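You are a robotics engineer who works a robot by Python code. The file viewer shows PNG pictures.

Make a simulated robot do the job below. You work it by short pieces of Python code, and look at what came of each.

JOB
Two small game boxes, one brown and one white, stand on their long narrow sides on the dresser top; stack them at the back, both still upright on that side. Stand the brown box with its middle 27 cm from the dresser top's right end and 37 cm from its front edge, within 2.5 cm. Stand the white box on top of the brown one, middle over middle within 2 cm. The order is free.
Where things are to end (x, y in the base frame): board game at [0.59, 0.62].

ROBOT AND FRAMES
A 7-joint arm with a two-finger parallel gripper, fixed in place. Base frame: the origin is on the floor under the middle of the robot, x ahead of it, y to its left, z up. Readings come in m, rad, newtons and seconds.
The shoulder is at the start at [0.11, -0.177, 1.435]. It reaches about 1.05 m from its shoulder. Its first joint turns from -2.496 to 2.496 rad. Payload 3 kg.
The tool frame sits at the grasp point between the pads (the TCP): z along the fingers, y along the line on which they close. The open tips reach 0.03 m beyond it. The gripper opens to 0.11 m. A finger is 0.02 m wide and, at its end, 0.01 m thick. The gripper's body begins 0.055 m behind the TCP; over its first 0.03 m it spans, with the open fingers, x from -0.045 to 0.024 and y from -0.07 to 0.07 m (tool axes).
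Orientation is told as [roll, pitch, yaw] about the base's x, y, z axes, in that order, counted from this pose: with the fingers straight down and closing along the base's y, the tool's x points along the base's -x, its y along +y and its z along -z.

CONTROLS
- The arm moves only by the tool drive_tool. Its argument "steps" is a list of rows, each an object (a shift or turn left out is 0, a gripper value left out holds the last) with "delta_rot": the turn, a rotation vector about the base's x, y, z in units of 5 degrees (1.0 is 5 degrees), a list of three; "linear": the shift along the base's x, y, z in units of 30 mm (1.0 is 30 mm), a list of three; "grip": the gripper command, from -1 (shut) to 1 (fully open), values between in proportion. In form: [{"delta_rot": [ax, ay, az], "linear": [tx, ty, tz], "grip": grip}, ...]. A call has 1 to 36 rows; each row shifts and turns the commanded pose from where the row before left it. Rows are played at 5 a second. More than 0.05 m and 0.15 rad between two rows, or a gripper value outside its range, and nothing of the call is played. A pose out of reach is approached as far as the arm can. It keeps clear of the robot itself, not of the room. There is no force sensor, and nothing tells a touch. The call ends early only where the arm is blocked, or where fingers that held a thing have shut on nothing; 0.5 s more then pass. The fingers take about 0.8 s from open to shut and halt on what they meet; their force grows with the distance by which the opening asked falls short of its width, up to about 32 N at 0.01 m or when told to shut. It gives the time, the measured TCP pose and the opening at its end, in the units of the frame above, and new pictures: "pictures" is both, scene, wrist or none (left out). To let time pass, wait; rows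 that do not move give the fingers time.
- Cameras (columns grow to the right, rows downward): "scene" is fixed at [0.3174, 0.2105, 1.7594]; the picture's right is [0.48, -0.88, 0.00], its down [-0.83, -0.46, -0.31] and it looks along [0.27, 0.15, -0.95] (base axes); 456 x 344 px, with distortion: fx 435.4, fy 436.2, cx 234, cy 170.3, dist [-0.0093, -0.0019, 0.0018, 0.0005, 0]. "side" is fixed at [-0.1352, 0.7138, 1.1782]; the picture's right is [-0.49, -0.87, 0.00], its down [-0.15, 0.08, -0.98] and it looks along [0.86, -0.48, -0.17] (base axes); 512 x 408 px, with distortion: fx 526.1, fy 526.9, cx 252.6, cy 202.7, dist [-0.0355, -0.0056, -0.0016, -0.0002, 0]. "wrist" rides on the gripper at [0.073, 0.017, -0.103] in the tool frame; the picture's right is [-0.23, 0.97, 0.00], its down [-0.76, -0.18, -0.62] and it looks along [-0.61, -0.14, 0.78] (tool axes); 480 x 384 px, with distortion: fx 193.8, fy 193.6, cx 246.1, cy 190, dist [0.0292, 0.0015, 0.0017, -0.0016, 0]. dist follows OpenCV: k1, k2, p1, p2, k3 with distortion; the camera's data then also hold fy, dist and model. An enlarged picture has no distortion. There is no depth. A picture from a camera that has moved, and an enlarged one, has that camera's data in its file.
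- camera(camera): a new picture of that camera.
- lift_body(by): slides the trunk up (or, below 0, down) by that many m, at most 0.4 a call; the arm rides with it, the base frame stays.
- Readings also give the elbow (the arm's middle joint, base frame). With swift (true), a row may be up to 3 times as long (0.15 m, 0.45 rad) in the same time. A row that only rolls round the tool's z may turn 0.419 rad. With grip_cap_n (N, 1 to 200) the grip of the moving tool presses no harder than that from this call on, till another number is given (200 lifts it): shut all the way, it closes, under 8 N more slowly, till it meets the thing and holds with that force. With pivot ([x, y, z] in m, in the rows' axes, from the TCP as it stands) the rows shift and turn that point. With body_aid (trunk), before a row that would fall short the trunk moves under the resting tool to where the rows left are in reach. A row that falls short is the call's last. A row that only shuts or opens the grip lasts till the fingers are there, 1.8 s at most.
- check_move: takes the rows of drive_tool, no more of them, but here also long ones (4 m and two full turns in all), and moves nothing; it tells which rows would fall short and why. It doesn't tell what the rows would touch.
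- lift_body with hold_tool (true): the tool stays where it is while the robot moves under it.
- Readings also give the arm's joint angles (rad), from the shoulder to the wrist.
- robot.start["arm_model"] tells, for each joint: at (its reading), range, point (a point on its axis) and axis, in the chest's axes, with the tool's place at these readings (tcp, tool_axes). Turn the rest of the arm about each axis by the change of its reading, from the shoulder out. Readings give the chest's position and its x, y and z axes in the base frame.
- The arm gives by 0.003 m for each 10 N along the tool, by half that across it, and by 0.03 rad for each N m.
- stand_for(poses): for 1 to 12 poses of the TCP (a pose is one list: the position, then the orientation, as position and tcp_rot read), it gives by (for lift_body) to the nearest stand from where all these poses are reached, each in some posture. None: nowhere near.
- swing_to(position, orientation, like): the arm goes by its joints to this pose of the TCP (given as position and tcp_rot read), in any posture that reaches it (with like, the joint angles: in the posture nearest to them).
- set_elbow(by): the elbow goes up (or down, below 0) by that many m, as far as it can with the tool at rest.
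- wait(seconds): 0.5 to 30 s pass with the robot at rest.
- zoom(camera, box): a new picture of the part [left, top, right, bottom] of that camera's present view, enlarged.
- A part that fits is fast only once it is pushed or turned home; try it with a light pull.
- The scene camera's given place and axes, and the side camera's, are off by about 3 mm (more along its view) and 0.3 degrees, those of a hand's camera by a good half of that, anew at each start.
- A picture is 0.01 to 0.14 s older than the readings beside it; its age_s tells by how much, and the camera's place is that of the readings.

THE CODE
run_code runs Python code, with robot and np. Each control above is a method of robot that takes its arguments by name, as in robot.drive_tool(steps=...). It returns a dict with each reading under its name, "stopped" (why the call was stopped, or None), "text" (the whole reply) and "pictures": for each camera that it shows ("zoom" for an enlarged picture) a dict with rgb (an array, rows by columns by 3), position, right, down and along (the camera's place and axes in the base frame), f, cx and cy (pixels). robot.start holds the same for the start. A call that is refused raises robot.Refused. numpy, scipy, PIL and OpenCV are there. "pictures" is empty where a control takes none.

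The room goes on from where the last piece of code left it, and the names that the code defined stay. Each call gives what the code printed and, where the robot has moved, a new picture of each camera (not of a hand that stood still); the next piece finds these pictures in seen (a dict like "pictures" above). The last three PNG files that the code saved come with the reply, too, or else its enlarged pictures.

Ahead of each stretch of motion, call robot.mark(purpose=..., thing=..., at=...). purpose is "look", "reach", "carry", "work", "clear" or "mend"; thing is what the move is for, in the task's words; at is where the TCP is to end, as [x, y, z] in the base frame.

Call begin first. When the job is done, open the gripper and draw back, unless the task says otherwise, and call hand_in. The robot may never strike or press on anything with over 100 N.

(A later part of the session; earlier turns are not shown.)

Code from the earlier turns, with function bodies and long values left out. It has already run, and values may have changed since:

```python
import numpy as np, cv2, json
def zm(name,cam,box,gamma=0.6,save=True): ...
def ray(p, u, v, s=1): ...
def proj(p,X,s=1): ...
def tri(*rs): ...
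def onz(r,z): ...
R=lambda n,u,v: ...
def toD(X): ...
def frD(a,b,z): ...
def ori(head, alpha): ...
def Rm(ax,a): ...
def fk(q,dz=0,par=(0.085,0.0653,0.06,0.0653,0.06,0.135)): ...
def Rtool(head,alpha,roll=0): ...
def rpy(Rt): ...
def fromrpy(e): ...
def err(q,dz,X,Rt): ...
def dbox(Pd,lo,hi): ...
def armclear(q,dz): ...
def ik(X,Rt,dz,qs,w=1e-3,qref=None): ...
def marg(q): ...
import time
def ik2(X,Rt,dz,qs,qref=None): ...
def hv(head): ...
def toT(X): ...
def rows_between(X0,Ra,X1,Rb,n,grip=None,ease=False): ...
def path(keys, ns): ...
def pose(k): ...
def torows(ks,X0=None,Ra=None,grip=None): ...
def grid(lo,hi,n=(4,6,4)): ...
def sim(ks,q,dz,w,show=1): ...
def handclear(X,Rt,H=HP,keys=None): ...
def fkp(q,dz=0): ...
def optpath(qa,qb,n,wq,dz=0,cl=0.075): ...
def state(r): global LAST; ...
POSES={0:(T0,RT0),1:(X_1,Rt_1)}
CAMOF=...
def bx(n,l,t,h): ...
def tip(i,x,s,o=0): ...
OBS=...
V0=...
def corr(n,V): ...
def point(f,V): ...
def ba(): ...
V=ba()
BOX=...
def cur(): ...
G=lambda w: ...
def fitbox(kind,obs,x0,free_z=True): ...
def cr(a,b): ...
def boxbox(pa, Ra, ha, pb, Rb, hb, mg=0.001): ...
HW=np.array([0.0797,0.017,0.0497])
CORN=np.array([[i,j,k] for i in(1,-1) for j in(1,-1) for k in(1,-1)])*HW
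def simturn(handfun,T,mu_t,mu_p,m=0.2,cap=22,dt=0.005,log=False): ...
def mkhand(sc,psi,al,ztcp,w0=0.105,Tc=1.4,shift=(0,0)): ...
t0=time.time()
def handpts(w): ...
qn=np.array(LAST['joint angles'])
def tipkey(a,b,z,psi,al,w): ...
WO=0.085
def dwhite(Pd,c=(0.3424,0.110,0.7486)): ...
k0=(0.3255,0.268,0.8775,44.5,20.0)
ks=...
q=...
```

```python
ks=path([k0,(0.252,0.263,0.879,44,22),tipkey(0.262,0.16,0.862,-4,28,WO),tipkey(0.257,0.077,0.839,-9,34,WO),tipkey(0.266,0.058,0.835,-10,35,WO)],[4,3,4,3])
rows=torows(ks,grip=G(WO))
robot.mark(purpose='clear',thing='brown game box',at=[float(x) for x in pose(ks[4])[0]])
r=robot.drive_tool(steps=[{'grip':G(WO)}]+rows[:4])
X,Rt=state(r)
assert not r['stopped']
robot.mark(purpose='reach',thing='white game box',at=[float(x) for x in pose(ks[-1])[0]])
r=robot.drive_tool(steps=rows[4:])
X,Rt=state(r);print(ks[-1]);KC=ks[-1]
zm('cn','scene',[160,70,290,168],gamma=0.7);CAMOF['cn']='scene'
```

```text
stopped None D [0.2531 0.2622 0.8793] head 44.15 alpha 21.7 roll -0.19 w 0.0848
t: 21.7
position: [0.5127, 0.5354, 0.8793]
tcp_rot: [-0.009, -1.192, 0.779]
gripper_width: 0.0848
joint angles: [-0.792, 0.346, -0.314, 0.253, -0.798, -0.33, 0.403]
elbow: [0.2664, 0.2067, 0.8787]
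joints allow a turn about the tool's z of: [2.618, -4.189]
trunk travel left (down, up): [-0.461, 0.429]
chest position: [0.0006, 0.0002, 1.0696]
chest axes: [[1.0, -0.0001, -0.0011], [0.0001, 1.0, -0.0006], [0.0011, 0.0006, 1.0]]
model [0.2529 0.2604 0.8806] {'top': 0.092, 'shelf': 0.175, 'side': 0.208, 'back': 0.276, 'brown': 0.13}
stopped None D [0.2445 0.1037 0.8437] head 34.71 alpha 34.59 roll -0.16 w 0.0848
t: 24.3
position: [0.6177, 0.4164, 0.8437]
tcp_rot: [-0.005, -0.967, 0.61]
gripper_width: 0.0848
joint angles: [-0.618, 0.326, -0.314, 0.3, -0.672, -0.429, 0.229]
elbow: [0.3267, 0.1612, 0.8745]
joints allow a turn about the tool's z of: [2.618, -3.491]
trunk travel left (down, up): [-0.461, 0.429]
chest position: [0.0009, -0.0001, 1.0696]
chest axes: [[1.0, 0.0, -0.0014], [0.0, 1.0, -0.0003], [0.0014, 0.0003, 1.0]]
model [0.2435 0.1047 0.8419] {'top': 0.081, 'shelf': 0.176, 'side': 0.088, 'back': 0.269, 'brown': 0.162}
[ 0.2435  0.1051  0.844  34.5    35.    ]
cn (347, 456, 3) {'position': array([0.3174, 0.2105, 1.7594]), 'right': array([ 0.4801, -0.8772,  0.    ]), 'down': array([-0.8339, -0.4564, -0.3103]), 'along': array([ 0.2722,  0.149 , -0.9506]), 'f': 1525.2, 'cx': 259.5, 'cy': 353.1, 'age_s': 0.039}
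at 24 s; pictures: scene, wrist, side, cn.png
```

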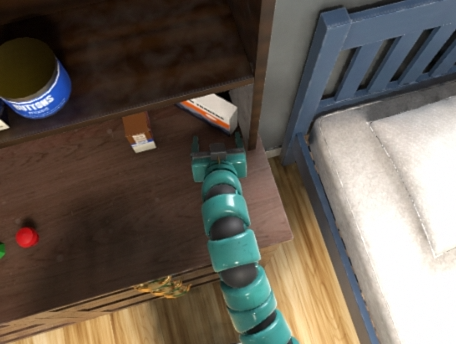

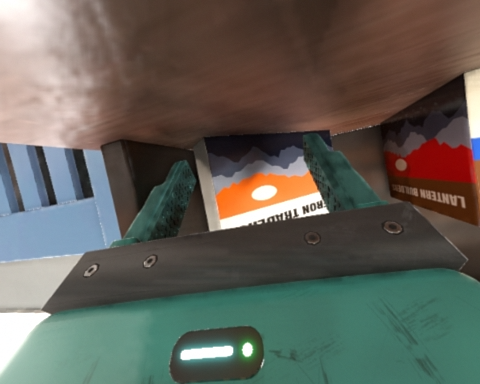

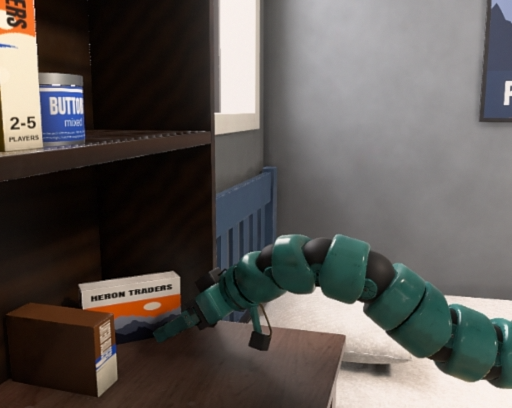

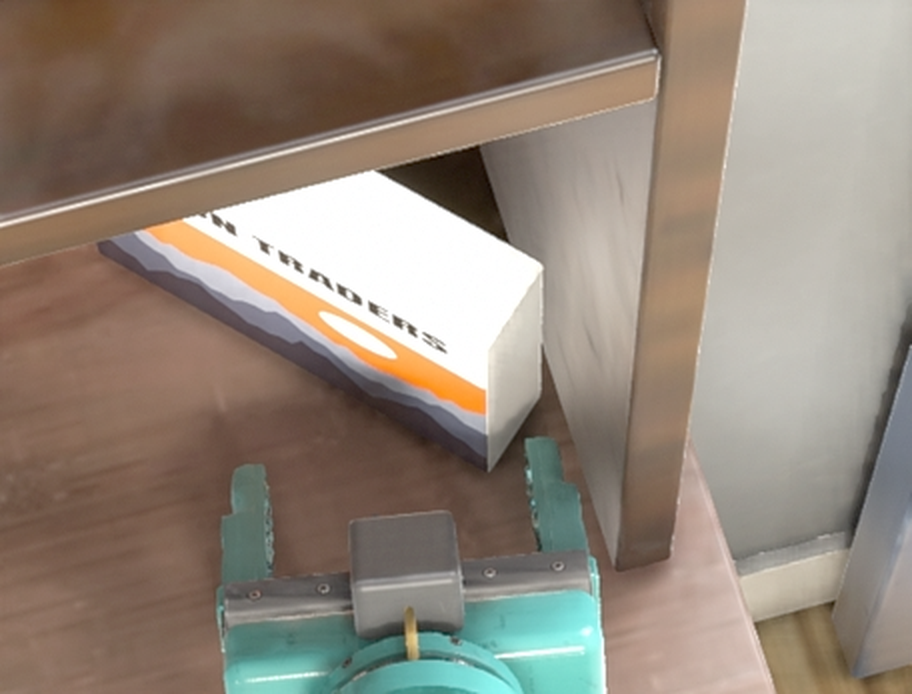

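```python
c=corr('cn',V)
print('tip inner',toD(onz(ray(c,525,439,2),0.835)),'outer',toD(onz(ray(c,556,438,2),0.835)),'left inner',toD(onz(ray(c,265,464,2),0.835)))
print('box corner',toD(onz(ray(c,488,473,2),0.80)),toD(onz(ray(c,540,392,2),0.80)),'panel',toD(onz(ray(c,618,572,2),0.80)))
kn=path([KC,tipkey(0.2825,0.0555,0.835,-11,35,WO),tipkey(0.2835,0.063,0.835,-11,35,WO),tipkey(0.2835,0.106,0.835,-7,35,WO)],[2,2,6])
for k in kn:
    Xk,Rk=pose(k);H=handpts(WO);print(k.round(4),list(handclear(Xk,Rk,H).values()),dwhite(toD(H@Rk.T+Xk)).min().round(4))
print(robot.check_move(steps=torows(kn))['text'])
```

```text
tip inner [0.2664 0.0573 0.835 ] outer [0.264  0.0473 0.835 ] left inner [0.2809 0.1418 0.835 ]
box corner [0.2721 0.0686 0.8   ] [0.2962 0.0434 0.8   ] panel [0.2256 0.0361 0.8   ]
[ 0.2435  0.1051  0.844  34.5    35.    ] [0.019, 0.186, 0.01, 0.158, 0.089] 0.0117
[ 0.2551  0.1033  0.844  33.8125 35.    ] [0.019, 0.185, 0.008, 0.146, 0.088] 0.005
[ 0.2609  0.103   0.844  33.5    35.    ] [0.019, 0.184, 0.008, 0.14, 0.087] 0.0013
[ 0.2616  0.1056  0.844  33.5    35.    ] [0.019, 0.184, 0.011, 0.139, 0.084] -0.001
[ 0.2619  0.1105  0.844  33.5    35.    ] [0.019, 0.184, 0.016, 0.139, 0.079] -0.0046
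[ 0.2618  0.1155  0.844  33.6343 35.    ] [0.019, 0.184, 0.021, 0.139, 0.074] -0.0077
[ 0.2616  0.1212  0.844  34.0185 35.    ] [0.019, 0.184, 0.026, 0.14, 0.069] -0.0035
[ 0.2612  0.1277  0.844  34.625  35.    ] [0.019, 0.184, 0.033, 0.141, 0.062] -0.0053
[ 0.2606  0.135   0.844  35.4259 35.    ] [0.019, 0.184, 0.04, 0.142, 0.055] 0.0001
[ 0.2598  0.143   0.844  36.3935 35.    ] [0.019, 0.184, 0.048, 0.144, 0.048] 0.0062
[ 0.2586  0.1519  0.844  37.5    35.    ] [0.019, 0.184, 0.057, 0.146, 0.04] 0.0131
every row is in reach
at 24 s; pictures: scene, wrist, side
```

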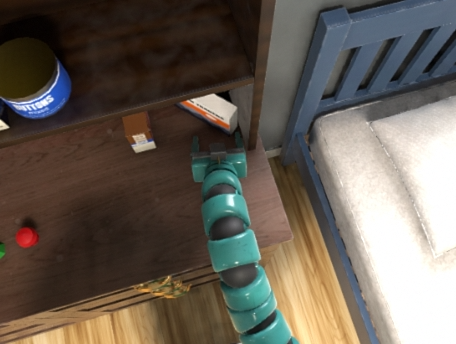

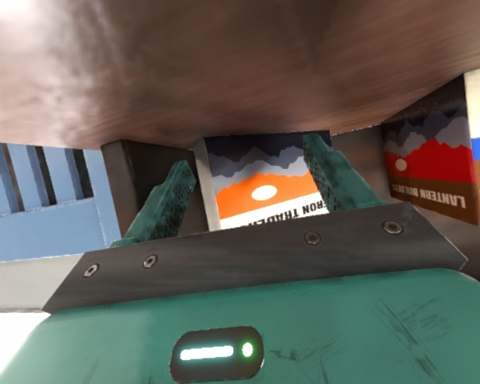

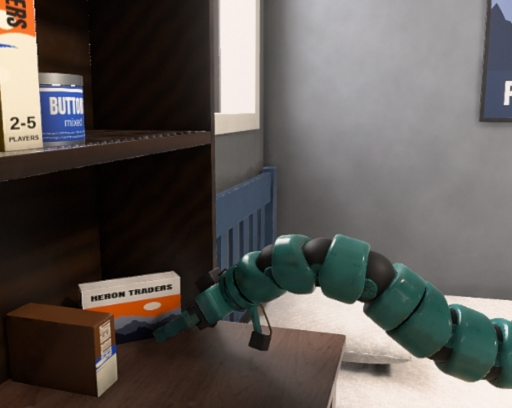

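```python
kn=path([KC,tipkey(0.2825,0.056,0.835,-11,35,WO),tipkey(0.2835,0.064,0.835,-11,35,WO),tipkey(0.2835,0.099,0.835,-8,35,WO),tipkey(0.2835,0.108,0.835,-7,35,WO)],[2,2,5,2])
robot.mark(purpose='work',thing='white game box',at=[float(x) for x in pose(kn[-1])[0]])
r=robot.drive_tool(steps=torows(kn))
X,Rt=state(r);KC=kn[-1];print(KC)
zm('cn2','scene',[115,70,265,183],gamma=0.8);CAMOF['cn2']='scene'
zm('sn2','side',[0,250,197,408],gamma=0.8);CAMOF['sn2']='side'
zm('wn2','wrist',[140,90,380,282],gamma=0.8);CAMOF['wn2']=2;POSES[2]=(X,Rt)
```

```text
stopped None D [0.26   0.1524 0.8424] head 37.52 alpha 34.71 roll -0.16 w 0.0848
t: 26.9
position: [0.5946, 0.4619, 0.8424]
tcp_rot: [-0.005, -0.965, 0.659]
gripper_width: 0.0848
joint angles: [-0.642, 0.358, -0.314, 0.251, -0.661, -0.408, 0.328]
elbow: [0.326, 0.181, 0.8894]
joints allow a turn about the tool's z of: [2.618, -4.189]
trunk travel left (down, up): [-0.461, 0.429]
chest position: [0.0009, 0.0, 1.0696]
chest axes: [[1.0, 0.0, -0.0014], [0.0, 1.0, -0.0005], [0.0014, 0.0005, 1.0]]
model [0.2591 0.1539 0.842 ] {'top': 0.081, 'shelf': 0.166, 'side': 0.114, 'back': 0.254, 'brown': 0.126}
[ 0.2586  0.1539  0.844  37.5    35.    ]
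cn2 (347, 456, 3) {'position': array([0.3174, 0.2105, 1.7594]), 'right': array([ 0.4801, -0.8772,  0.    ]), 'down': array([-0.8339, -0.4564, -0.3103]), 'along': array([ 0.2722,  0.149 , -0.9506]), 'f': 1320.6, 'cx': 361.7, 'cy': 306.5, 'age_s': 0.098}
sn2 (410, 512, 3) {'position': array([-0.1352,  0.7138,  1.1782]), 'right': array([-0.4857, -0.8741,  0.    ]), 'down': array([-0.1525,  0.0847, -0.9847]), 'along': array([ 0.8607, -0.4782, -0.1745]), 'f': 1334.9, 'cx': 652.1, 'cy': -120.1, 'age_s': 0.044}
wn2 (384, 480, 3) {'position': array([0.4846, 0.3988, 0.8436]), 'right': array([-0.4887,  0.8529,  0.1837]), 'down': array([ 0.0445, -0.1859,  0.9816]), 'along': array([0.8713, 0.4879, 0.0529]), 'f': 389.9, 'cx': 212.1, 'cy': 200.3, 'age_s': 0.042}
at 27 s; pictures: scene, wrist, side, cn2.png, sn2.png, wn2.png
```

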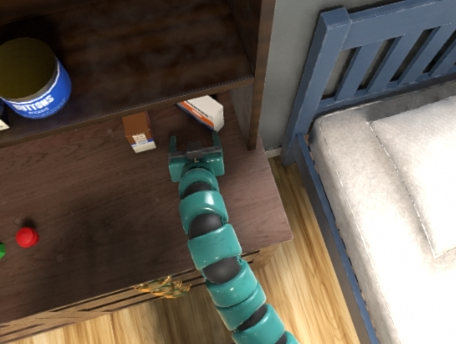

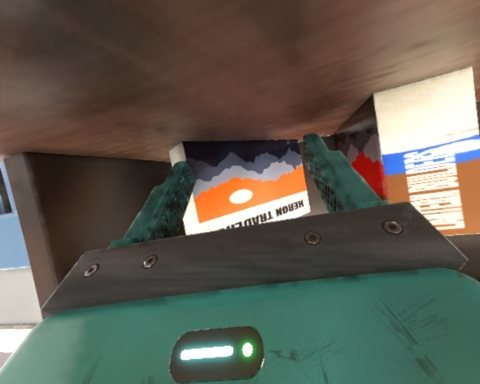

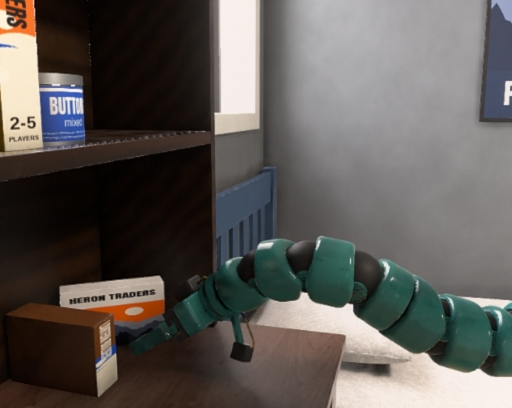

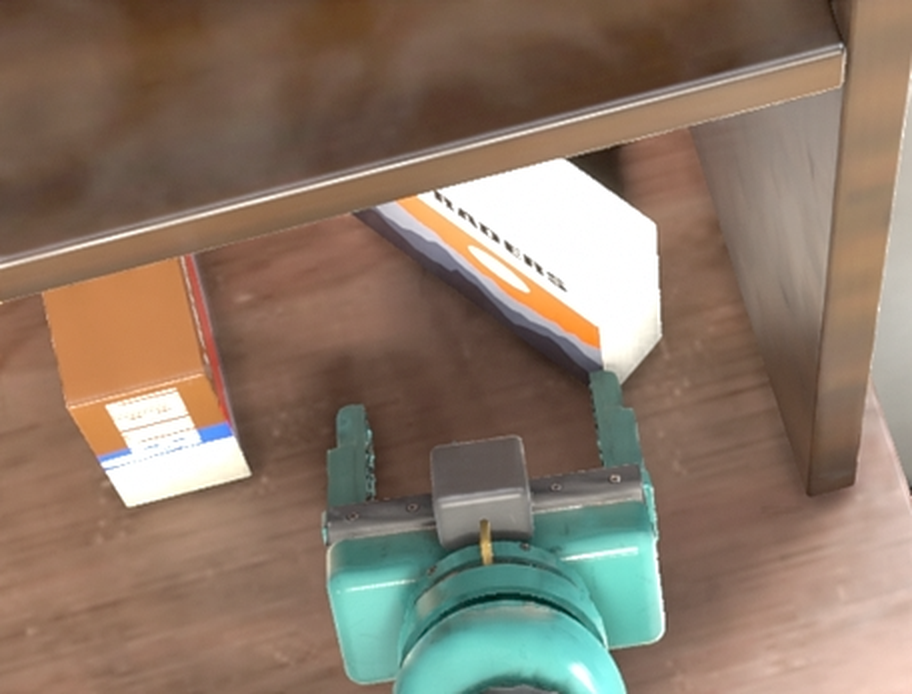

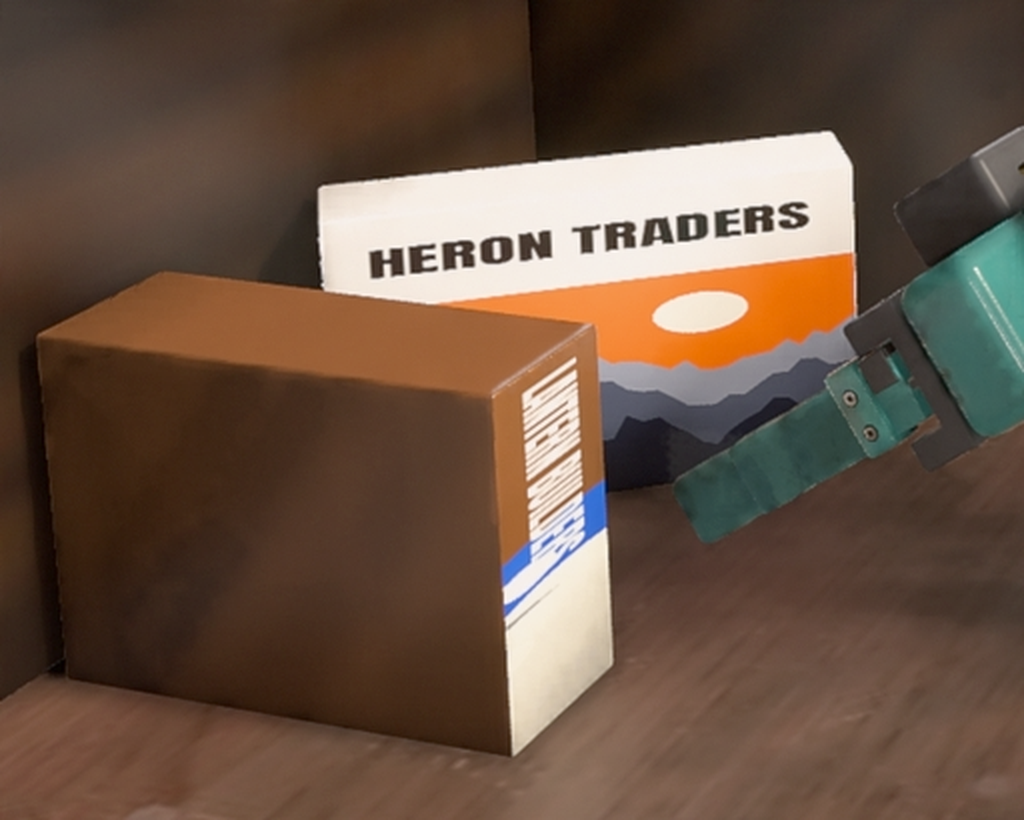

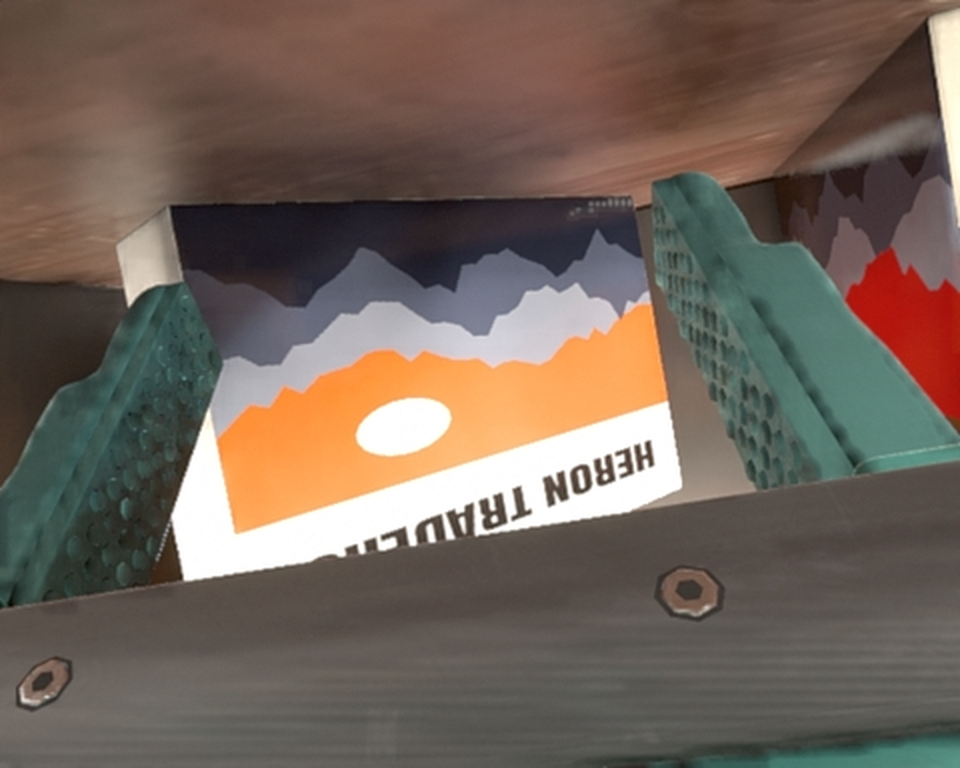

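```python
OBS+=[(bx('w1',1,-1,1),'sn2',317,186),(bx('w1',-1,-1,1),'sn2',833,130),(bx('w1',-1,1,1),'sn2',854,166),
(bx('w1',-1,-1,1),'cn2',657,221),(bx('w1',-1,-1,0),'cn2',662,338),
(bx('w1',-1,1,0),'wn2',168,205),(bx('w1',-1,-1,0),'wn2',115,244),(bx('w1',1,1,0),'wn2',633,196),(bx('w1',1,1,1),'wn2',682,489),
(bx('b1',1,1,1),'sn2',36,336),(bx('b1',1,-1,1),'sn2',161,270),(bx('b1',1,1,0),'sn2',67,679),(bx('b1',-1,1,0),'sn2',513,758),(bx('b1',-1,-1,0),'sn2',614,663),(bx('b1',-1,1,1),'sn2',492,396),(bx('b1',-1,-1,1),'sn2',595,324),
(bx('b1',-1,1,0),'cn2',127,507),(bx('b1',-1,-1,0),'cn2',253,475),(bx('b1',-1,1,1),'cn2',66,406),(bx('b1',-1,-1,1),'cn2',208,373)]
V0['w1']=(np.array([.354,.14,.55]),[1]*3);V0['b1']=(np.array([.361,.269,0]),[1]*3)
V=ba()
for l in(-1,1):
    for t in(1,-1): print(l,t,toD(point(bx('w1',l,t,1),V)))
print(np.degrees(V['w1'][2]))
```

```text
side [-0.0013  0.0006  0.0023 -0.0026  0.0019  0.0003] [0.0021 0.0018 0.0026 0.0018 0.0023 0.001 ]
scene [-0.0002  0.0002 -0.0005  0.0016  0.0014 -0.0016] [0.0019 0.0019 0.0027 0.0021 0.002  0.0022]
wrist [ 0.0011 -0.0016  0.003  -0.0001  0.0009 -0.0003] [0.0004 0.0007 0.0009 0.0018 0.002  0.0017]
tip [0.0557 0.0296] [0.0003 0.0008]
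zt [0.8011] [0.0012]
b [0.139  0.049  0.0991] [0.0005 0.0003 0.0004]
w [0.159  0.034  0.0991] [0.0006 0.0005 0.0004]
b0 [0.1138 0.0292 0.0034] [0.0009 0.0007 0.0031]
w0 [0.3414 0.1095 0.7489] [0.0012 0.0009 0.0034]
corner [ 0.0008 -0.0017  0.    ] [0.001  0.0012 1.    ]
pin [ 0.2249  0.0356 -0.    ] [0.0011 0.0009 1.    ]
pout [ 0.225   0.0175 -0.    ] [0.0011 0.0009 1.    ]
shelf [0.2244 0.0373 1.1205] [0.0011 0.001  0.0012]
p0 [ 0.0003 -0.0005  0.      0.0002 -0.0008  0.0003] [0.0009 0.0009 0.0008 0.0016 0.0019 0.0018]
p1 [-0.0004 -0.0001  0.0009  0.0004  0.0005  0.    ] [0.0008 0.0007 0.0009 0.0016 0.0018 0.0017]
w1 [0.3597 0.1336 0.6347] [0.0012 0.0009 0.0069]
b1 [ 0.3622  0.2663 -0.0001] [0.0013 0.0011 0.0046]
p2 [ 0.      0.0006 -0.0008 -0.0006  0.0002  0.0003] [0.0009 0.0009 0.001  0.0019 0.002  0.002 ]
rms 1.8760916881620806 [((('box', 'w0', 1, 1, 0), 'ww', 708, 339), np.float64(6.8))]
-1 1 [0.2856 0.1002 0.9002]
-1 -1 [0.3057 0.0728 0.9002]
1 1 [0.4136 0.1945 0.9002]
1 -1 [0.4338 0.1671 0.9002]
36.36417679410442
at 27 s; pictures: none, as the robot has not moved
```

```python
import inspect
W1p=tuple(V['w1'])
AL=28;ZG=0.8545
zt_=ZG-0.03*np.sin(np.radians(AL))+0.01*np.cos(np.radians(AL))
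kin=path([KC,tipkey(0.274,0.082,0.840,-5,32,0.11),tipkey(0.292,0.0635,0.846,-3,29.5,0.11),tipkey(0.335,0.0625,zt_,-1,AL,0.11),tipkey(0.3645,0.0635,zt_,0,AL,0.11)],[2,3,3,3])
ksw=path([kin[-1],(0.321,0.128,ZG,44.5+8,AL),(0.298,0.140,ZG,44.5+18,AL)],[3,4])
ws=np.linspace(0.11,0.054,len(ksw))
q=np.array(LAST['joint angles'])
for k,w in list(zip(kin,[0.085]+[0.11]*20))+list(zip(ksw,ws)):
    Xk,Rk=pose(k);q,e=ik(Xk,Rk,-0.28,q);H=handpts(w);H2=handpts(0.085)
    print(k.round(3),q.round(2),round(e,4),list(armclear(q,-0.28).values()),list(handclear(Xk,Rk,H).values()),handclear(Xk,Rk,handpts(0.11))['side'],dwhite(toD(H@Rk.T+Xk),W1p).min().round(3),dwhite(toD(H2@Rk.T+Xk),W1p).min().round(3))
print(robot.check_move(steps=torows(kin)+torows(ksw))['text'])
# replay the contact model with the box's new pose by mapping the hand into the old box frame
Qm=Rm('z',0.7486-W1p[2]);c0=np.array([0.3424,0.110,0]);c1=np.array([W1p[0],W1p[1],0])
def h(t):
    k=np.array([np.interp(t,np.arange(len(ksw))*0.2,ksw[:,i]) for i in range(5)])
    w=np.interp(t,[0.2,1.6,1.9,2.2],[0.11,0.054,0.054,0.022])
    return Qm@(k[:3]-c1)+c0,Qm@Rtool(k[3]-44.5,k[4]),w
for T in(1.9,2.5):
  for mt,mp in[(0.3,0.4),(0.4,0.8),(0.7,1.2),(1.0,1.0),(0.8,0.5),(0.5,1.6)]:
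    o=simturn(h,T,mt,mp);p=Qm.T@(o[0]-c0)+c1;y=np.radians(o[2])-(0.7486-W1p[2])
    print(T,mt,mp,p,round(np.degrees(y),1),*o[3:],'far a',round(p[0]+0.0797*np.cos(y)+0.017*np.sin(y),3))
```

```text
[ 0.259  0.154  0.844 37.5   35.   ] [-0.64  0.36 -0.32  0.25 -0.66 -0.41  0.33] 0.0 [0.083, 0.164, 0.114, 0.254, 0.126] [0.019, 0.184, 0.059, 0.146, 0.039] 0.046 0.004 0.004
[ 0.251  0.147  0.846 38.581 33.331] [-0.63  0.34 -0.33  0.28 -0.67 -0.41  0.25] 0.0 [0.082, 0.173, 0.111, 0.264, 0.139] [0.021, 0.185, 0.039, 0.153, 0.036] 0.039 0.015 0.008
[ 0.248  0.139  0.847 39.5   32.   ] [-0.62  0.33 -0.34  0.29 -0.66 -0.4   0.2 ] 0.0 [0.081, 0.178, 0.107, 0.269, 0.148] [0.022, 0.186, 0.032, 0.156, 0.043] 0.032 0.02 0.012
[ 0.251  0.132  0.849 40.231 31.005] [-0.6   0.32 -0.34  0.29 -0.64 -0.4   0.17] 0.0 [0.081, 0.179, 0.1, 0.268, 0.152] [0.021, 0.185, 0.024, 0.155, 0.05] 0.024 0.022 0.014
[ 0.256  0.124  0.851 40.865 30.183] [-0.58  0.32 -0.34  0.29 -0.61 -0.39  0.16] 0.0 [0.081, 0.176, 0.09, 0.263, 0.153] [0.02, 0.184, 0.017, 0.149, 0.056] 0.017 0.021 0.013
[ 0.264  0.12   0.852 41.5   29.5  ] [-0.56  0.33 -0.33  0.28 -0.58 -0.37  0.15] 0.0 [0.081, 0.173, 0.082, 0.256, 0.151] [0.02, 0.182, 0.013, 0.143, 0.057] 0.013 0.016 0.008
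[ 0.275  0.119  0.853 42.216 28.833] [-0.55  0.34 -0.32  0.26 -0.55 -0.36  0.17] 0.0 [0.08, 0.169, 0.073, 0.246, 0.144] [0.019, 0.181, 0.012, 0.132, 0.056] 0.012 0.01 -0.001
[ 0.291  0.118  0.854 42.932 28.25 ] [-0.54  0.36 -0.31  0.23 -0.51 -0.34  0.2 ] 0.0 [0.08, 0.161, 0.063, 0.231, 0.135] [0.019, 0.18, 0.011, 0.117, 0.056] 0.011 0.01 -0.001
[ 0.305  0.118  0.854 43.5   28.   ] [-0.54  0.38 -0.29  0.2  -0.47 -0.32  0.23] 0.0 [0.08, 0.155, 0.055, 0.217, 0.127] [0.018, 0.18, 0.011, 0.104, 0.056] 0.011 0.01 -0.002
[ 0.316  0.118  0.854 43.92  28.   ] [-0.55  0.4  -0.27  0.18 -0.44 -0.3   0.26] 0.0 [0.08, 0.15, 0.05, 0.207, 0.121] [0.018, 0.18, 0.011, 0.094, 0.056] 0.011 0.008 -0.001
[ 0.325  0.118  0.854 44.265 28.   ] [-0.56  0.42 -0.25  0.15 -0.42 -0.28  0.28] 0.0 [0.08, 0.146, 0.047, 0.197, 0.116] [0.018, 0.18, 0.011, 0.084, 0.056] 0.011 0.002 -0.001
[ 0.333  0.118  0.854 44.5   28.   ] [-0.58  0.44 -0.23  0.13 -0.4  -0.26  0.3 ] 0.0 [0.08, 0.143, 0.045, 0.189, 0.112] [0.018, 0.18, 0.011, 0.077, 0.055] 0.011 -0.001 -0.002
[ 0.333  0.118  0.854 44.5   28.   ] [-0.58  0.44 -0.23  0.13 -0.4  -0.26  0.3 ] 0.0 [0.08, 0.143, 0.045, 0.189, 0.112] [0.018, 0.18, 0.011, 0.077, 0.055] 0.011 -0.001 -0.002
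[ 0.33   0.122  0.854 47.217 28.   ] [-0.53  0.43 -0.26  0.13 -0.35 -0.26  0.23] 0.0 [0.08, 0.145, 0.043, 0.192, 0.116] [0.018, 0.18, 0.016, 0.077, 0.056] 0.012 0.002 -0.003
[ 0.326  0.125  0.854 49.886 28.   ] [-0.48  0.43 -0.29  0.13 -0.31 -0.26  0.16] 0.0 [0.08, 0.146, 0.042, 0.196, 0.12] [0.018, 0.18, 0.02, 0.079, 0.057] 0.012 -0.001 -0.005
[ 0.321  0.128  0.854 52.5   28.   ] [-0.43  0.43 -0.32  0.14 -0.27 -0.26  0.09] 0.0 [0.08, 0.147, 0.041, 0.2, 0.124] [0.018, 0.18, 0.021, 0.082, 0.058] 0.013 -0.006 -0.006
[ 0.316  0.131  0.854 55.065 28.   ] [-0.39  0.42 -0.34  0.14 -0.22 -0.27  0.03] 0.0 [0.08, 0.149, 0.04, 0.204, 0.128] [0.018, 0.18, 0.02, 0.085, 0.059] 0.013 -0.011 -0.01
[ 0.31   0.134  0.854 57.59  28.   ] [-0.34  0.42 -0.36  0.14 -0.18 -0.27 -0.04] 0.0 [0.08, 0.15, 0.039, 0.209, 0.132] [0.018, 0.18, 0.019, 0.09, 0.059] 0.014 -0.017 -0.012
[ 0.304  0.137  0.854 60.069 28.   ] [-0.3   0.41 -0.38  0.14 -0.14 -0.27 -0.11] 0.0 [0.08, 0.152, 0.04, 0.213, 0.136] [0.018, 0.18, 0.019, 0.095, 0.059] 0.015 -0.017 -0.015
[ 0.298  0.14   0.854 62.5   28.   ] [-0.27  0.41 -0.4   0.15 -0.1  -0.28 -0.17] 0.0 [0.08, 0.154, 0.04, 0.218, 0.141] [0.018, 0.18, 0.019, 0.102, 0.059] 0.016 -0.017 -0.017
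every row is in reach
1.9 0.3 0.4 [0.3493 0.1519 0.85  ] 21.8 tilt 0.0 max 0.0 w 0.0541 far a 0.43
1.9 0.4 0.8 [0.3514 0.1527 0.85  ] 22.2 tilt 0.0 max 0.0 w 0.0541 far a 0.432
1.9 0.7 1.2 [0.3357 0.1656 0.851 ] 37.3 tilt 31.8 max 38.0 w 0.0573 far a 0.409
1.9 1.0 1.0 [0.3357 0.1656 0.851 ] 37.0 tilt 31.4 max 38.3 w 0.0567 far a 0.41
1.9 0.8 0.5 [0.3357 0.1656 0.852 ] 36.0 tilt 30.1 max 38.1 w 0.0551 far a 0.41
1.9 0.5 1.6 [0.3504 0.1528 0.85  ] 22.2 tilt 0.0 max 0.0 w 0.0541 far a 0.431
2.5 0.3 0.4 [0.3468 0.1562 0.85  ] 18.0 tilt 0.0 max 0.1 w 0.034 far a 0.428
2.5 0.4 0.8 [0.3508 0.1568 0.85  ] 18.0 tilt 0.0 max 0.2 w 0.034 far a 0.432
2.5 0.7 1.2 [0.3357 0.1656 0.851 ] 36.8 tilt 31.1 max 38.0 w 0.0563 far a 0.41
2.5 1.0 1.0 [0.3403 0.161  0.853 ] 27.7 tilt 17.5 max 38.3 w 0.0433 far a 0.419
2.5 0.8 0.5 [0.3414 0.1538 0.85  ] 18.0 tilt 0.1 max 38.1 w 0.034 far a 0.423
2.5 0.5 1.6 [0.3508 0.1568 0.85  ] 18.0 tilt 0.0 max 0.2 w 0.034 far a 0.432
at 27 s; pictures: scene, wrist, side
```

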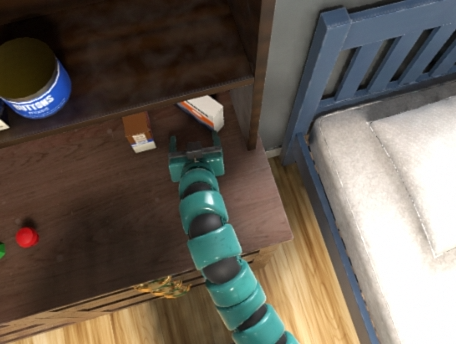

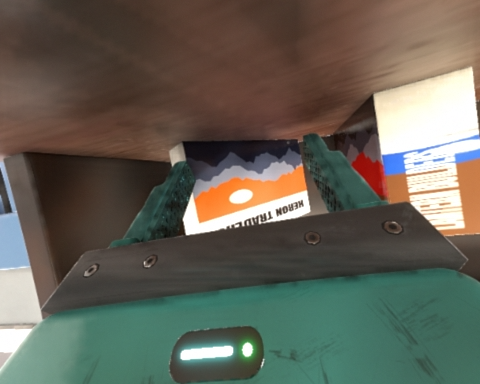

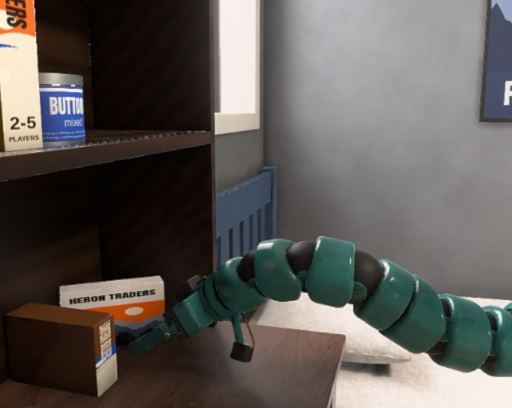

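```python
print(simturn(h,1.2,0.7,1.2,log=True))
print(simturn(h,1.2,0.7,1.2,dt=0.002))
def mk(ks,wt,ww,dtr=0.2):
    def h(t):
        k=np.array([np.interp(t,np.arange(len(ks))*dtr,ks[:,i]) for i in range(5)])
        return Qm@(k[:3]-c1)+c0,Qm@Rtool(k[3]-44.5,k[4]),np.interp(t,wt,ww)
    return h
def rep(h,T):
  for mt,mp in[(0.3,0.4),(0.5,0.8),(0.7,1.2),(1.0,1.0),(0.8,0.5),(0.6,0.4)]:
    o=simturn(h,T,mt,mp);p=Qm.T@(o[0]-c0)+c1;y=np.radians(o[2])-(0.7486-W1p[2])
    print(T,mt,mp,p,round(np.degrees(y),1),*o[3:],'far a',round(p[0]+0.0797*np.cos(y)+0.017*np.sin(y),3))
ks2=path([tipkey(0.325,0.064,0.833,0,35,0.085),tipkey(0.296,0.120,0.833,14,35,0.085)],[8])
rep(mk(ks2,[0,1],[0.085,0.085]),2.0)
```

```text
0.0 [0.3424 0.11   0.8497] 42.9 0.0 0.11 0.0
0.15 [0.3424 0.11   0.8497] 42.9 0.0 0.11 0.0
0.3 [0.3424 0.11   0.8497] 42.9 0.0 0.1079 -0.3
0.45 [0.3424 0.11   0.8497] 42.9 0.0 0.1023 -0.0
0.6 [0.3402 0.1131 0.8507] 42.8 3.9 0.0975 -5.1
0.75 [0.3365 0.1171 0.8519] 42.9 10.0 0.0915 -3.1
0.9 [0.3323 0.1216 0.8525] 42.8 16.8 0.0846 -0.2
1.05 [0.3273 0.1269 0.8523] 42.9 24.7 0.0783 0.0
(array([0.319, 0.136, 0.85 ]), 'yaw', np.float64(43.5), 'tilt', np.float64(37.5), 'max', np.float64(37.5), 'w', np.float64(0.0726))
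(array([0.319, 0.136, 0.85 ]), 'yaw', np.float64(43.3), 'tilt', np.float64(37.4), 'max', np.float64(37.4), 'w', np.float64(0.0726))
2.0 0.3 0.4 [0.352  0.1577 0.85  ] 18.8 tilt 0.0 max 0.0 w 0.085 far a 0.433
2.0 0.5 0.8 [0.3521 0.1587 0.85  ] 18.9 tilt 0.0 max 0.0 w 0.0851 far a 0.433
2.0 0.7 1.2 [0.3521 0.1587 0.85  ] 18.9 tilt 0.0 max 0.0 w 0.0851 far a 0.433
2.0 1.0 1.0 [0.3511 0.1588 0.85  ] 19.2 tilt 0.0 max 0.0 w 0.0851 far a 0.432
2.0 0.8 0.5 [0.3521 0.1587 0.85  ] 19.0 tilt 0.0 max 0.0 w 0.0851 far a 0.433
2.0 0.6 0.4 [0.351  0.1578 0.85  ] 18.8 tilt 0.0 max 0.0 w 0.0851 far a 0.432
at 27 s; pictures: none, as the robot has not moved
```

```python
kin=path([KC,tipkey(0.276,0.095,0.835,-6,35,WO),tipkey(0.282,0.071,0.835,-4,35,WO),tipkey(0.300,0.0625,0.835,-2.5,35,WO),tipkey(0.326,0.0635,0.835,0,35,WO)],[2,2,2,2])
ok=True
for k in kin:
    Xk,Rk=pose(k);H=handpts(WO);hc=handclear(Xk,Rk,H);dw=dwhite(toD(H@Rk.T+Xk),W1p).min()
    print(k.round(3),list(hc.values()),dw.round(4));ok&=dw>0.0035 and min(hc.values())>0.008
t=robot.check_move(steps=torows(kin))['text'];print(t)
if ok and t.startswith('every'):
    robot.mark(purpose='reach',thing='white game box',at=[float(x) for x in pose(kin[-1])[0]])
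    r=robot.drive_tool(steps=torows(kin))
    X,Rt=state(r);KC=kin[-1];print(KC)
    zm('cn3','scene',[115,70,265,183],gamma=0.8);CAMOF['cn3']='scene'
```

```text
[ 0.259  0.154  0.844 37.5   35.   ] [0.019, 0.184, 0.059, 0.146, 0.039] 0.0044
[ 0.253  0.148  0.844 37.896 35.   ] [0.019, 0.185, 0.053, 0.152, 0.046] 0.008
[ 0.25   0.14   0.844 38.5   35.   ] [0.019, 0.185, 0.045, 0.155, 0.055] 0.0107
[ 0.252  0.127  0.844 39.452 35.   ] [0.019, 0.185, 0.032, 0.154, 0.066] 0.0163
[ 0.255  0.116  0.844 40.5   35.   ] [0.019, 0.185, 0.021, 0.152, 0.076] 0.02
[ 0.262  0.109  0.844 41.23  35.   ] [0.019, 0.184, 0.014, 0.146, 0.08] 0.0175
[ 0.272  0.106  0.844 42.    35.   ] [0.019, 0.184, 0.011, 0.137, 0.081] 0.0116
[ 0.283  0.106  0.844 43.109 35.   ] [0.019, 0.184, 0.011, 0.127, 0.081] 0.0097
[ 0.296  0.106  0.844 44.5   35.   ] [0.019, 0.184, 0.011, 0.115, 0.08] 0.0092
every row is in reach
stopped None D [0.297  0.1034 0.8436] head 44.55 alpha 34.82 roll -0.1 w 0.0848
t: 29.1
position: [0.6554, 0.4529, 0.8436]
tcp_rot: [-0.003, -0.963, 0.78]
gripper_width: 0.0848
joint angles: [-0.464, 0.401, -0.318, 0.187, -0.417, -0.353, 0.194]
elbow: [0.3943, 0.1506, 0.9131]
joints allow a turn about the tool's z of: [2.793, -3.84]
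trunk travel left (down, up): [-0.461, 0.429]
chest position: [0.0011, -0.0001, 1.0696]
chest axes: [[1.0, 0.0, -0.0016], [0.0, 1.0, -0.0003], [0.0016, 0.0003, 1.0]]
model [0.2965 0.1044 0.8439] {'top': 0.083, 'shelf': 0.145, 'side': 0.041, 'back': 0.217, 'brown': 0.14}
[ 0.2957  0.106   0.844  44.5    35.    ]
cn3 (347, 456, 3) {'position': array([0.3174, 0.2105, 1.7594]), 'right': array([ 0.4801, -0.8772,  0.    ]), 'down': array([-0.8339, -0.4564, -0.3103]), 'along': array([ 0.2722,  0.149 , -0.9506]), 'f': 1320.6, 'cx': 361.7, 'cy': 306.5, 'age_s': 0.041}
at 29 s; pictures: scene, wrist, side, cn3.png
```

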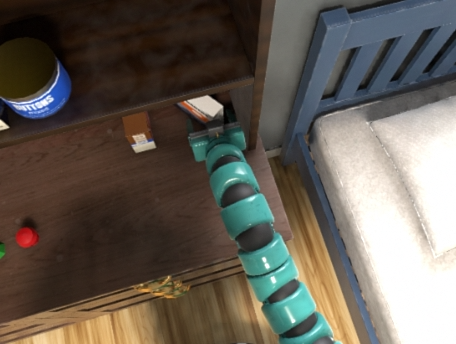

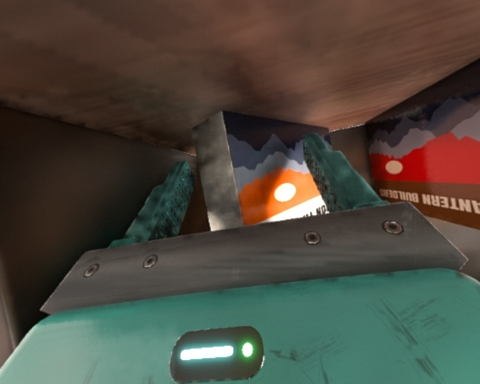

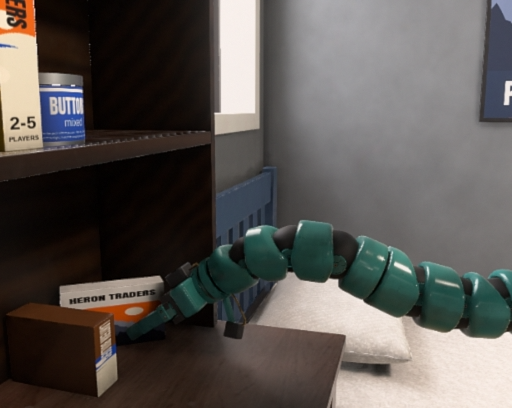

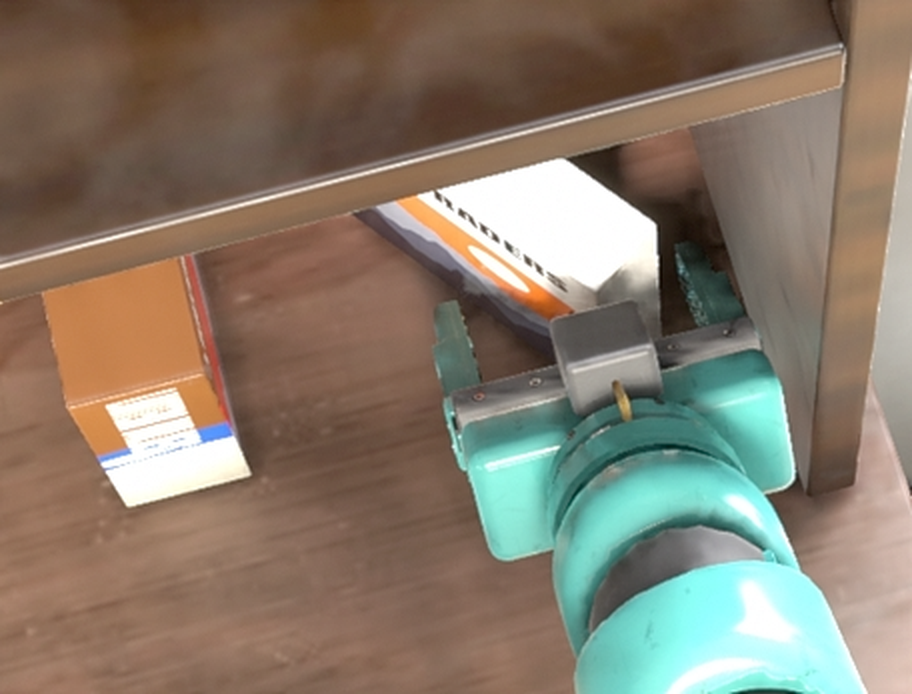

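```python
W2=0.064
ke=np.array(tipkey(0.293,0.122,0.835,17,35,W2))
s=np.array([0,0.13,0.26,0.40,0.54,0.68,0.81,0.92,1.0])
ksw=KC+(ke-KC)*s[:,None]
ksw[:,3]=KC[3]+(ke[3]-KC[3])*s**1.3
ws=[0.085,0.085,0.081,0.077,0.073,0.069,0.064,0.064]
for k,w in zip(ksw,[0.085]+ws):
    Xk,Rk=pose(k);print(k.round(3),list(handclear(Xk,Rk,handpts(min(0.085,w+0.005))).values()))
rep(mk(ksw,np.arange(9)*0.2+0.2,[0.085]+ws),2.2)
print(robot.check_move(steps=torows(ksw))['text'])
```

```text
[ 0.296  0.106  0.844 44.5   35.   ] [0.019, 0.184, 0.011, 0.115, 0.08]
[ 0.29   0.111  0.844 45.698 35.   ] [0.019, 0.184, 0.015, 0.119, 0.075]
[ 0.285  0.116  0.844 47.451 35.   ] [0.019, 0.184, 0.018, 0.123, 0.07]
[ 0.279  0.121  0.844 49.666 35.   ] [0.019, 0.184, 0.021, 0.127, 0.066]
[ 0.274  0.126  0.844 52.131 35.   ] [0.019, 0.184, 0.026, 0.131, 0.063]
[ 0.268  0.132  0.844 54.797 35.   ] [0.019, 0.184, 0.029, 0.134, 0.059]
[ 0.262  0.137  0.844 57.426 35.   ] [0.019, 0.184, 0.033, 0.138, 0.056]
[ 0.258  0.141  0.844 59.754 35.   ] [0.019, 0.184, 0.035, 0.142, 0.055]
[ 0.255  0.144  0.844 61.5   35.   ] [0.019, 0.184, 0.037, 0.144, 0.053]
2.2 0.3 0.4 [0.3511 0.1588 0.85  ] 17.9 tilt 0.0 max 0.0 w 0.064 far a 0.432
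2.2 0.5 0.8 [0.3511 0.1588 0.85  ] 18.0 tilt 0.0 max 0.0 w 0.0641 far a 0.432
2.2 0.7 1.2 [0.3511 0.1588 0.85  ] 18.0 tilt 0.0 max 0.0 w 0.0641 far a 0.432
2.2 1.0 1.0 [0.3511 0.1588 0.85  ] 18.2 tilt 0.0 max 0.0 w 0.0641 far a 0.432
2.2 0.8 0.5 [0.3501 0.1589 0.85  ] 18.0 tilt 0.0 max 0.0 w 0.0641 far a 0.431
2.2 0.6 0.4 [0.3501 0.1589 0.85  ] 17.9 tilt 0.0 max 0.0 w 0.0641 far a 0.431
every row is in reach
at 29 s; pictures: scene, wrist, side
```

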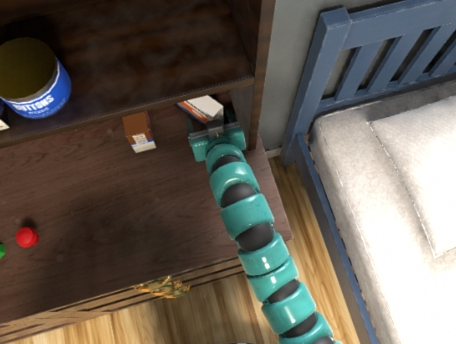

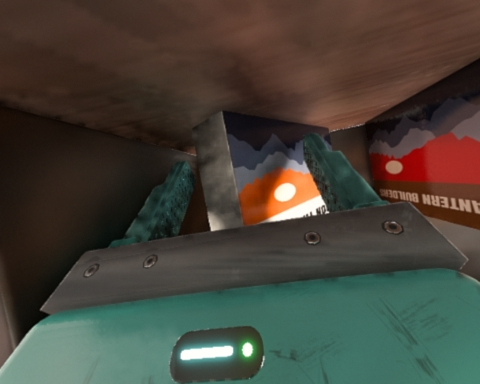

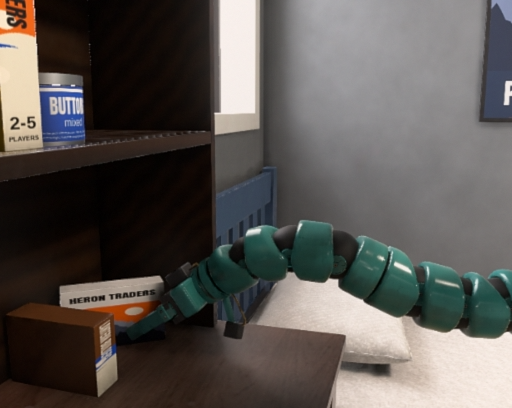

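```python
ke=np.array(tipkey(0.296,0.123,0.835,17,35,W2))
ksw=KC+(ke-KC)*s[:,None]
ksw[:,3]=KC[3]+(ke[3]-KC[3])*s**1.3
ksw[:,0]=KC[0]+(ke[0]-KC[0])*np.array([0,0.06,0.19,0.34,0.49,0.65,0.79,0.91,1.0])
print([handclear(*pose(k),handpts(0.085))['side'] for k in ksw])
robot.mark(purpose='work',thing='white game box',at=[float(x) for x in pose(ksw[-1])[0]])
r=robot.drive_tool(steps=torows(ksw,grip=[G(w) for w in ws]))
X,Rt=state(r);KC=ksw[-1];print(KC)
zm('cn4','scene',[115,70,265,183],gamma=0.8);CAMOF['cn4']='scene'
zm('sn4','side',[0,250,197,408],gamma=0.8);CAMOF['sn4']='side'
zm('wn4','wrist',[140,80,380,272],gamma=0.8);CAMOF['wn4']=3;POSES[3]=(X,Rt)
```

```text
[0.011, 0.015, 0.018, 0.022, 0.025, 0.028, 0.031, 0.034, 0.036]
stopped None D [0.2579 0.144  0.8437] head 61.7 alpha 34.65 roll -0.16 w 0.0636
t: 31.1
position: [0.599, 0.4545, 0.8437]
tcp_rot: [-0.005, -0.966, 1.081]
gripper_width: 0.0636
joint angles: [-0.251, 0.358, -0.468, 0.215, -0.288, -0.374, -0.182]
elbow: [0.3821, 0.1189, 0.9059]
joints allow a turn about the tool's z of: [3.142, -3.142]
trunk travel left (down, up): [-0.461, 0.429]
chest position: [0.0013, -0.0005, 1.0686]
chest axes: [[1.0, 0.0, -0.0016], [0.0, 1.0, -0.0001], [0.0016, 0.0001, 1.0]]
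model [0.2569 0.1455 0.8445] {'top': 0.083, 'shelf': 0.162, 'side': 0.069, 'back': 0.252, 'brown': 0.157}
[ 0.2577  0.1447  0.844  61.5    35.    ]
cn4 (347, 456, 3) {'position': array([0.3174, 0.2105, 1.7594]), 'right': array([ 0.4801, -0.8772,  0.    ]), 'down': array([-0.8339, -0.4564, -0.3103]), 'along': array([ 0.2722,  0.149 , -0.9506]), 'f': 1320.6, 'cx': 361.7, 'cy': 306.5, 'age_s': 0.035}
sn4 (410, 512, 3) {'position': array([-0.1352,  0.7138,  1.1782]), 'right': array([-0.4857, -0.8741,  0.    ]), 'down': array([-0.1525,  0.0847, -0.9847]), 'along': array([ 0.8607, -0.4782, -0.1745]), 'f': 1334.9, 'cx': 652.1, 'cy': -120.1, 'age_s': 0.048}
wn4 (384, 480, 3) {'position': array([0.5263, 0.3512, 0.8425]), 'right': array([-0.7948,  0.5787,  0.1827]), 'down': array([ 0.1158, -0.151 ,  0.9817]), 'along': array([0.5957, 0.8014, 0.0529]), 'f': 389.8, 'cx': 212.1, 'cy': 219.9, 'age_s': 0.046}
at 31 s; pictures: scene, wrist, side, cn4.png, sn4.png, wn4.png
```

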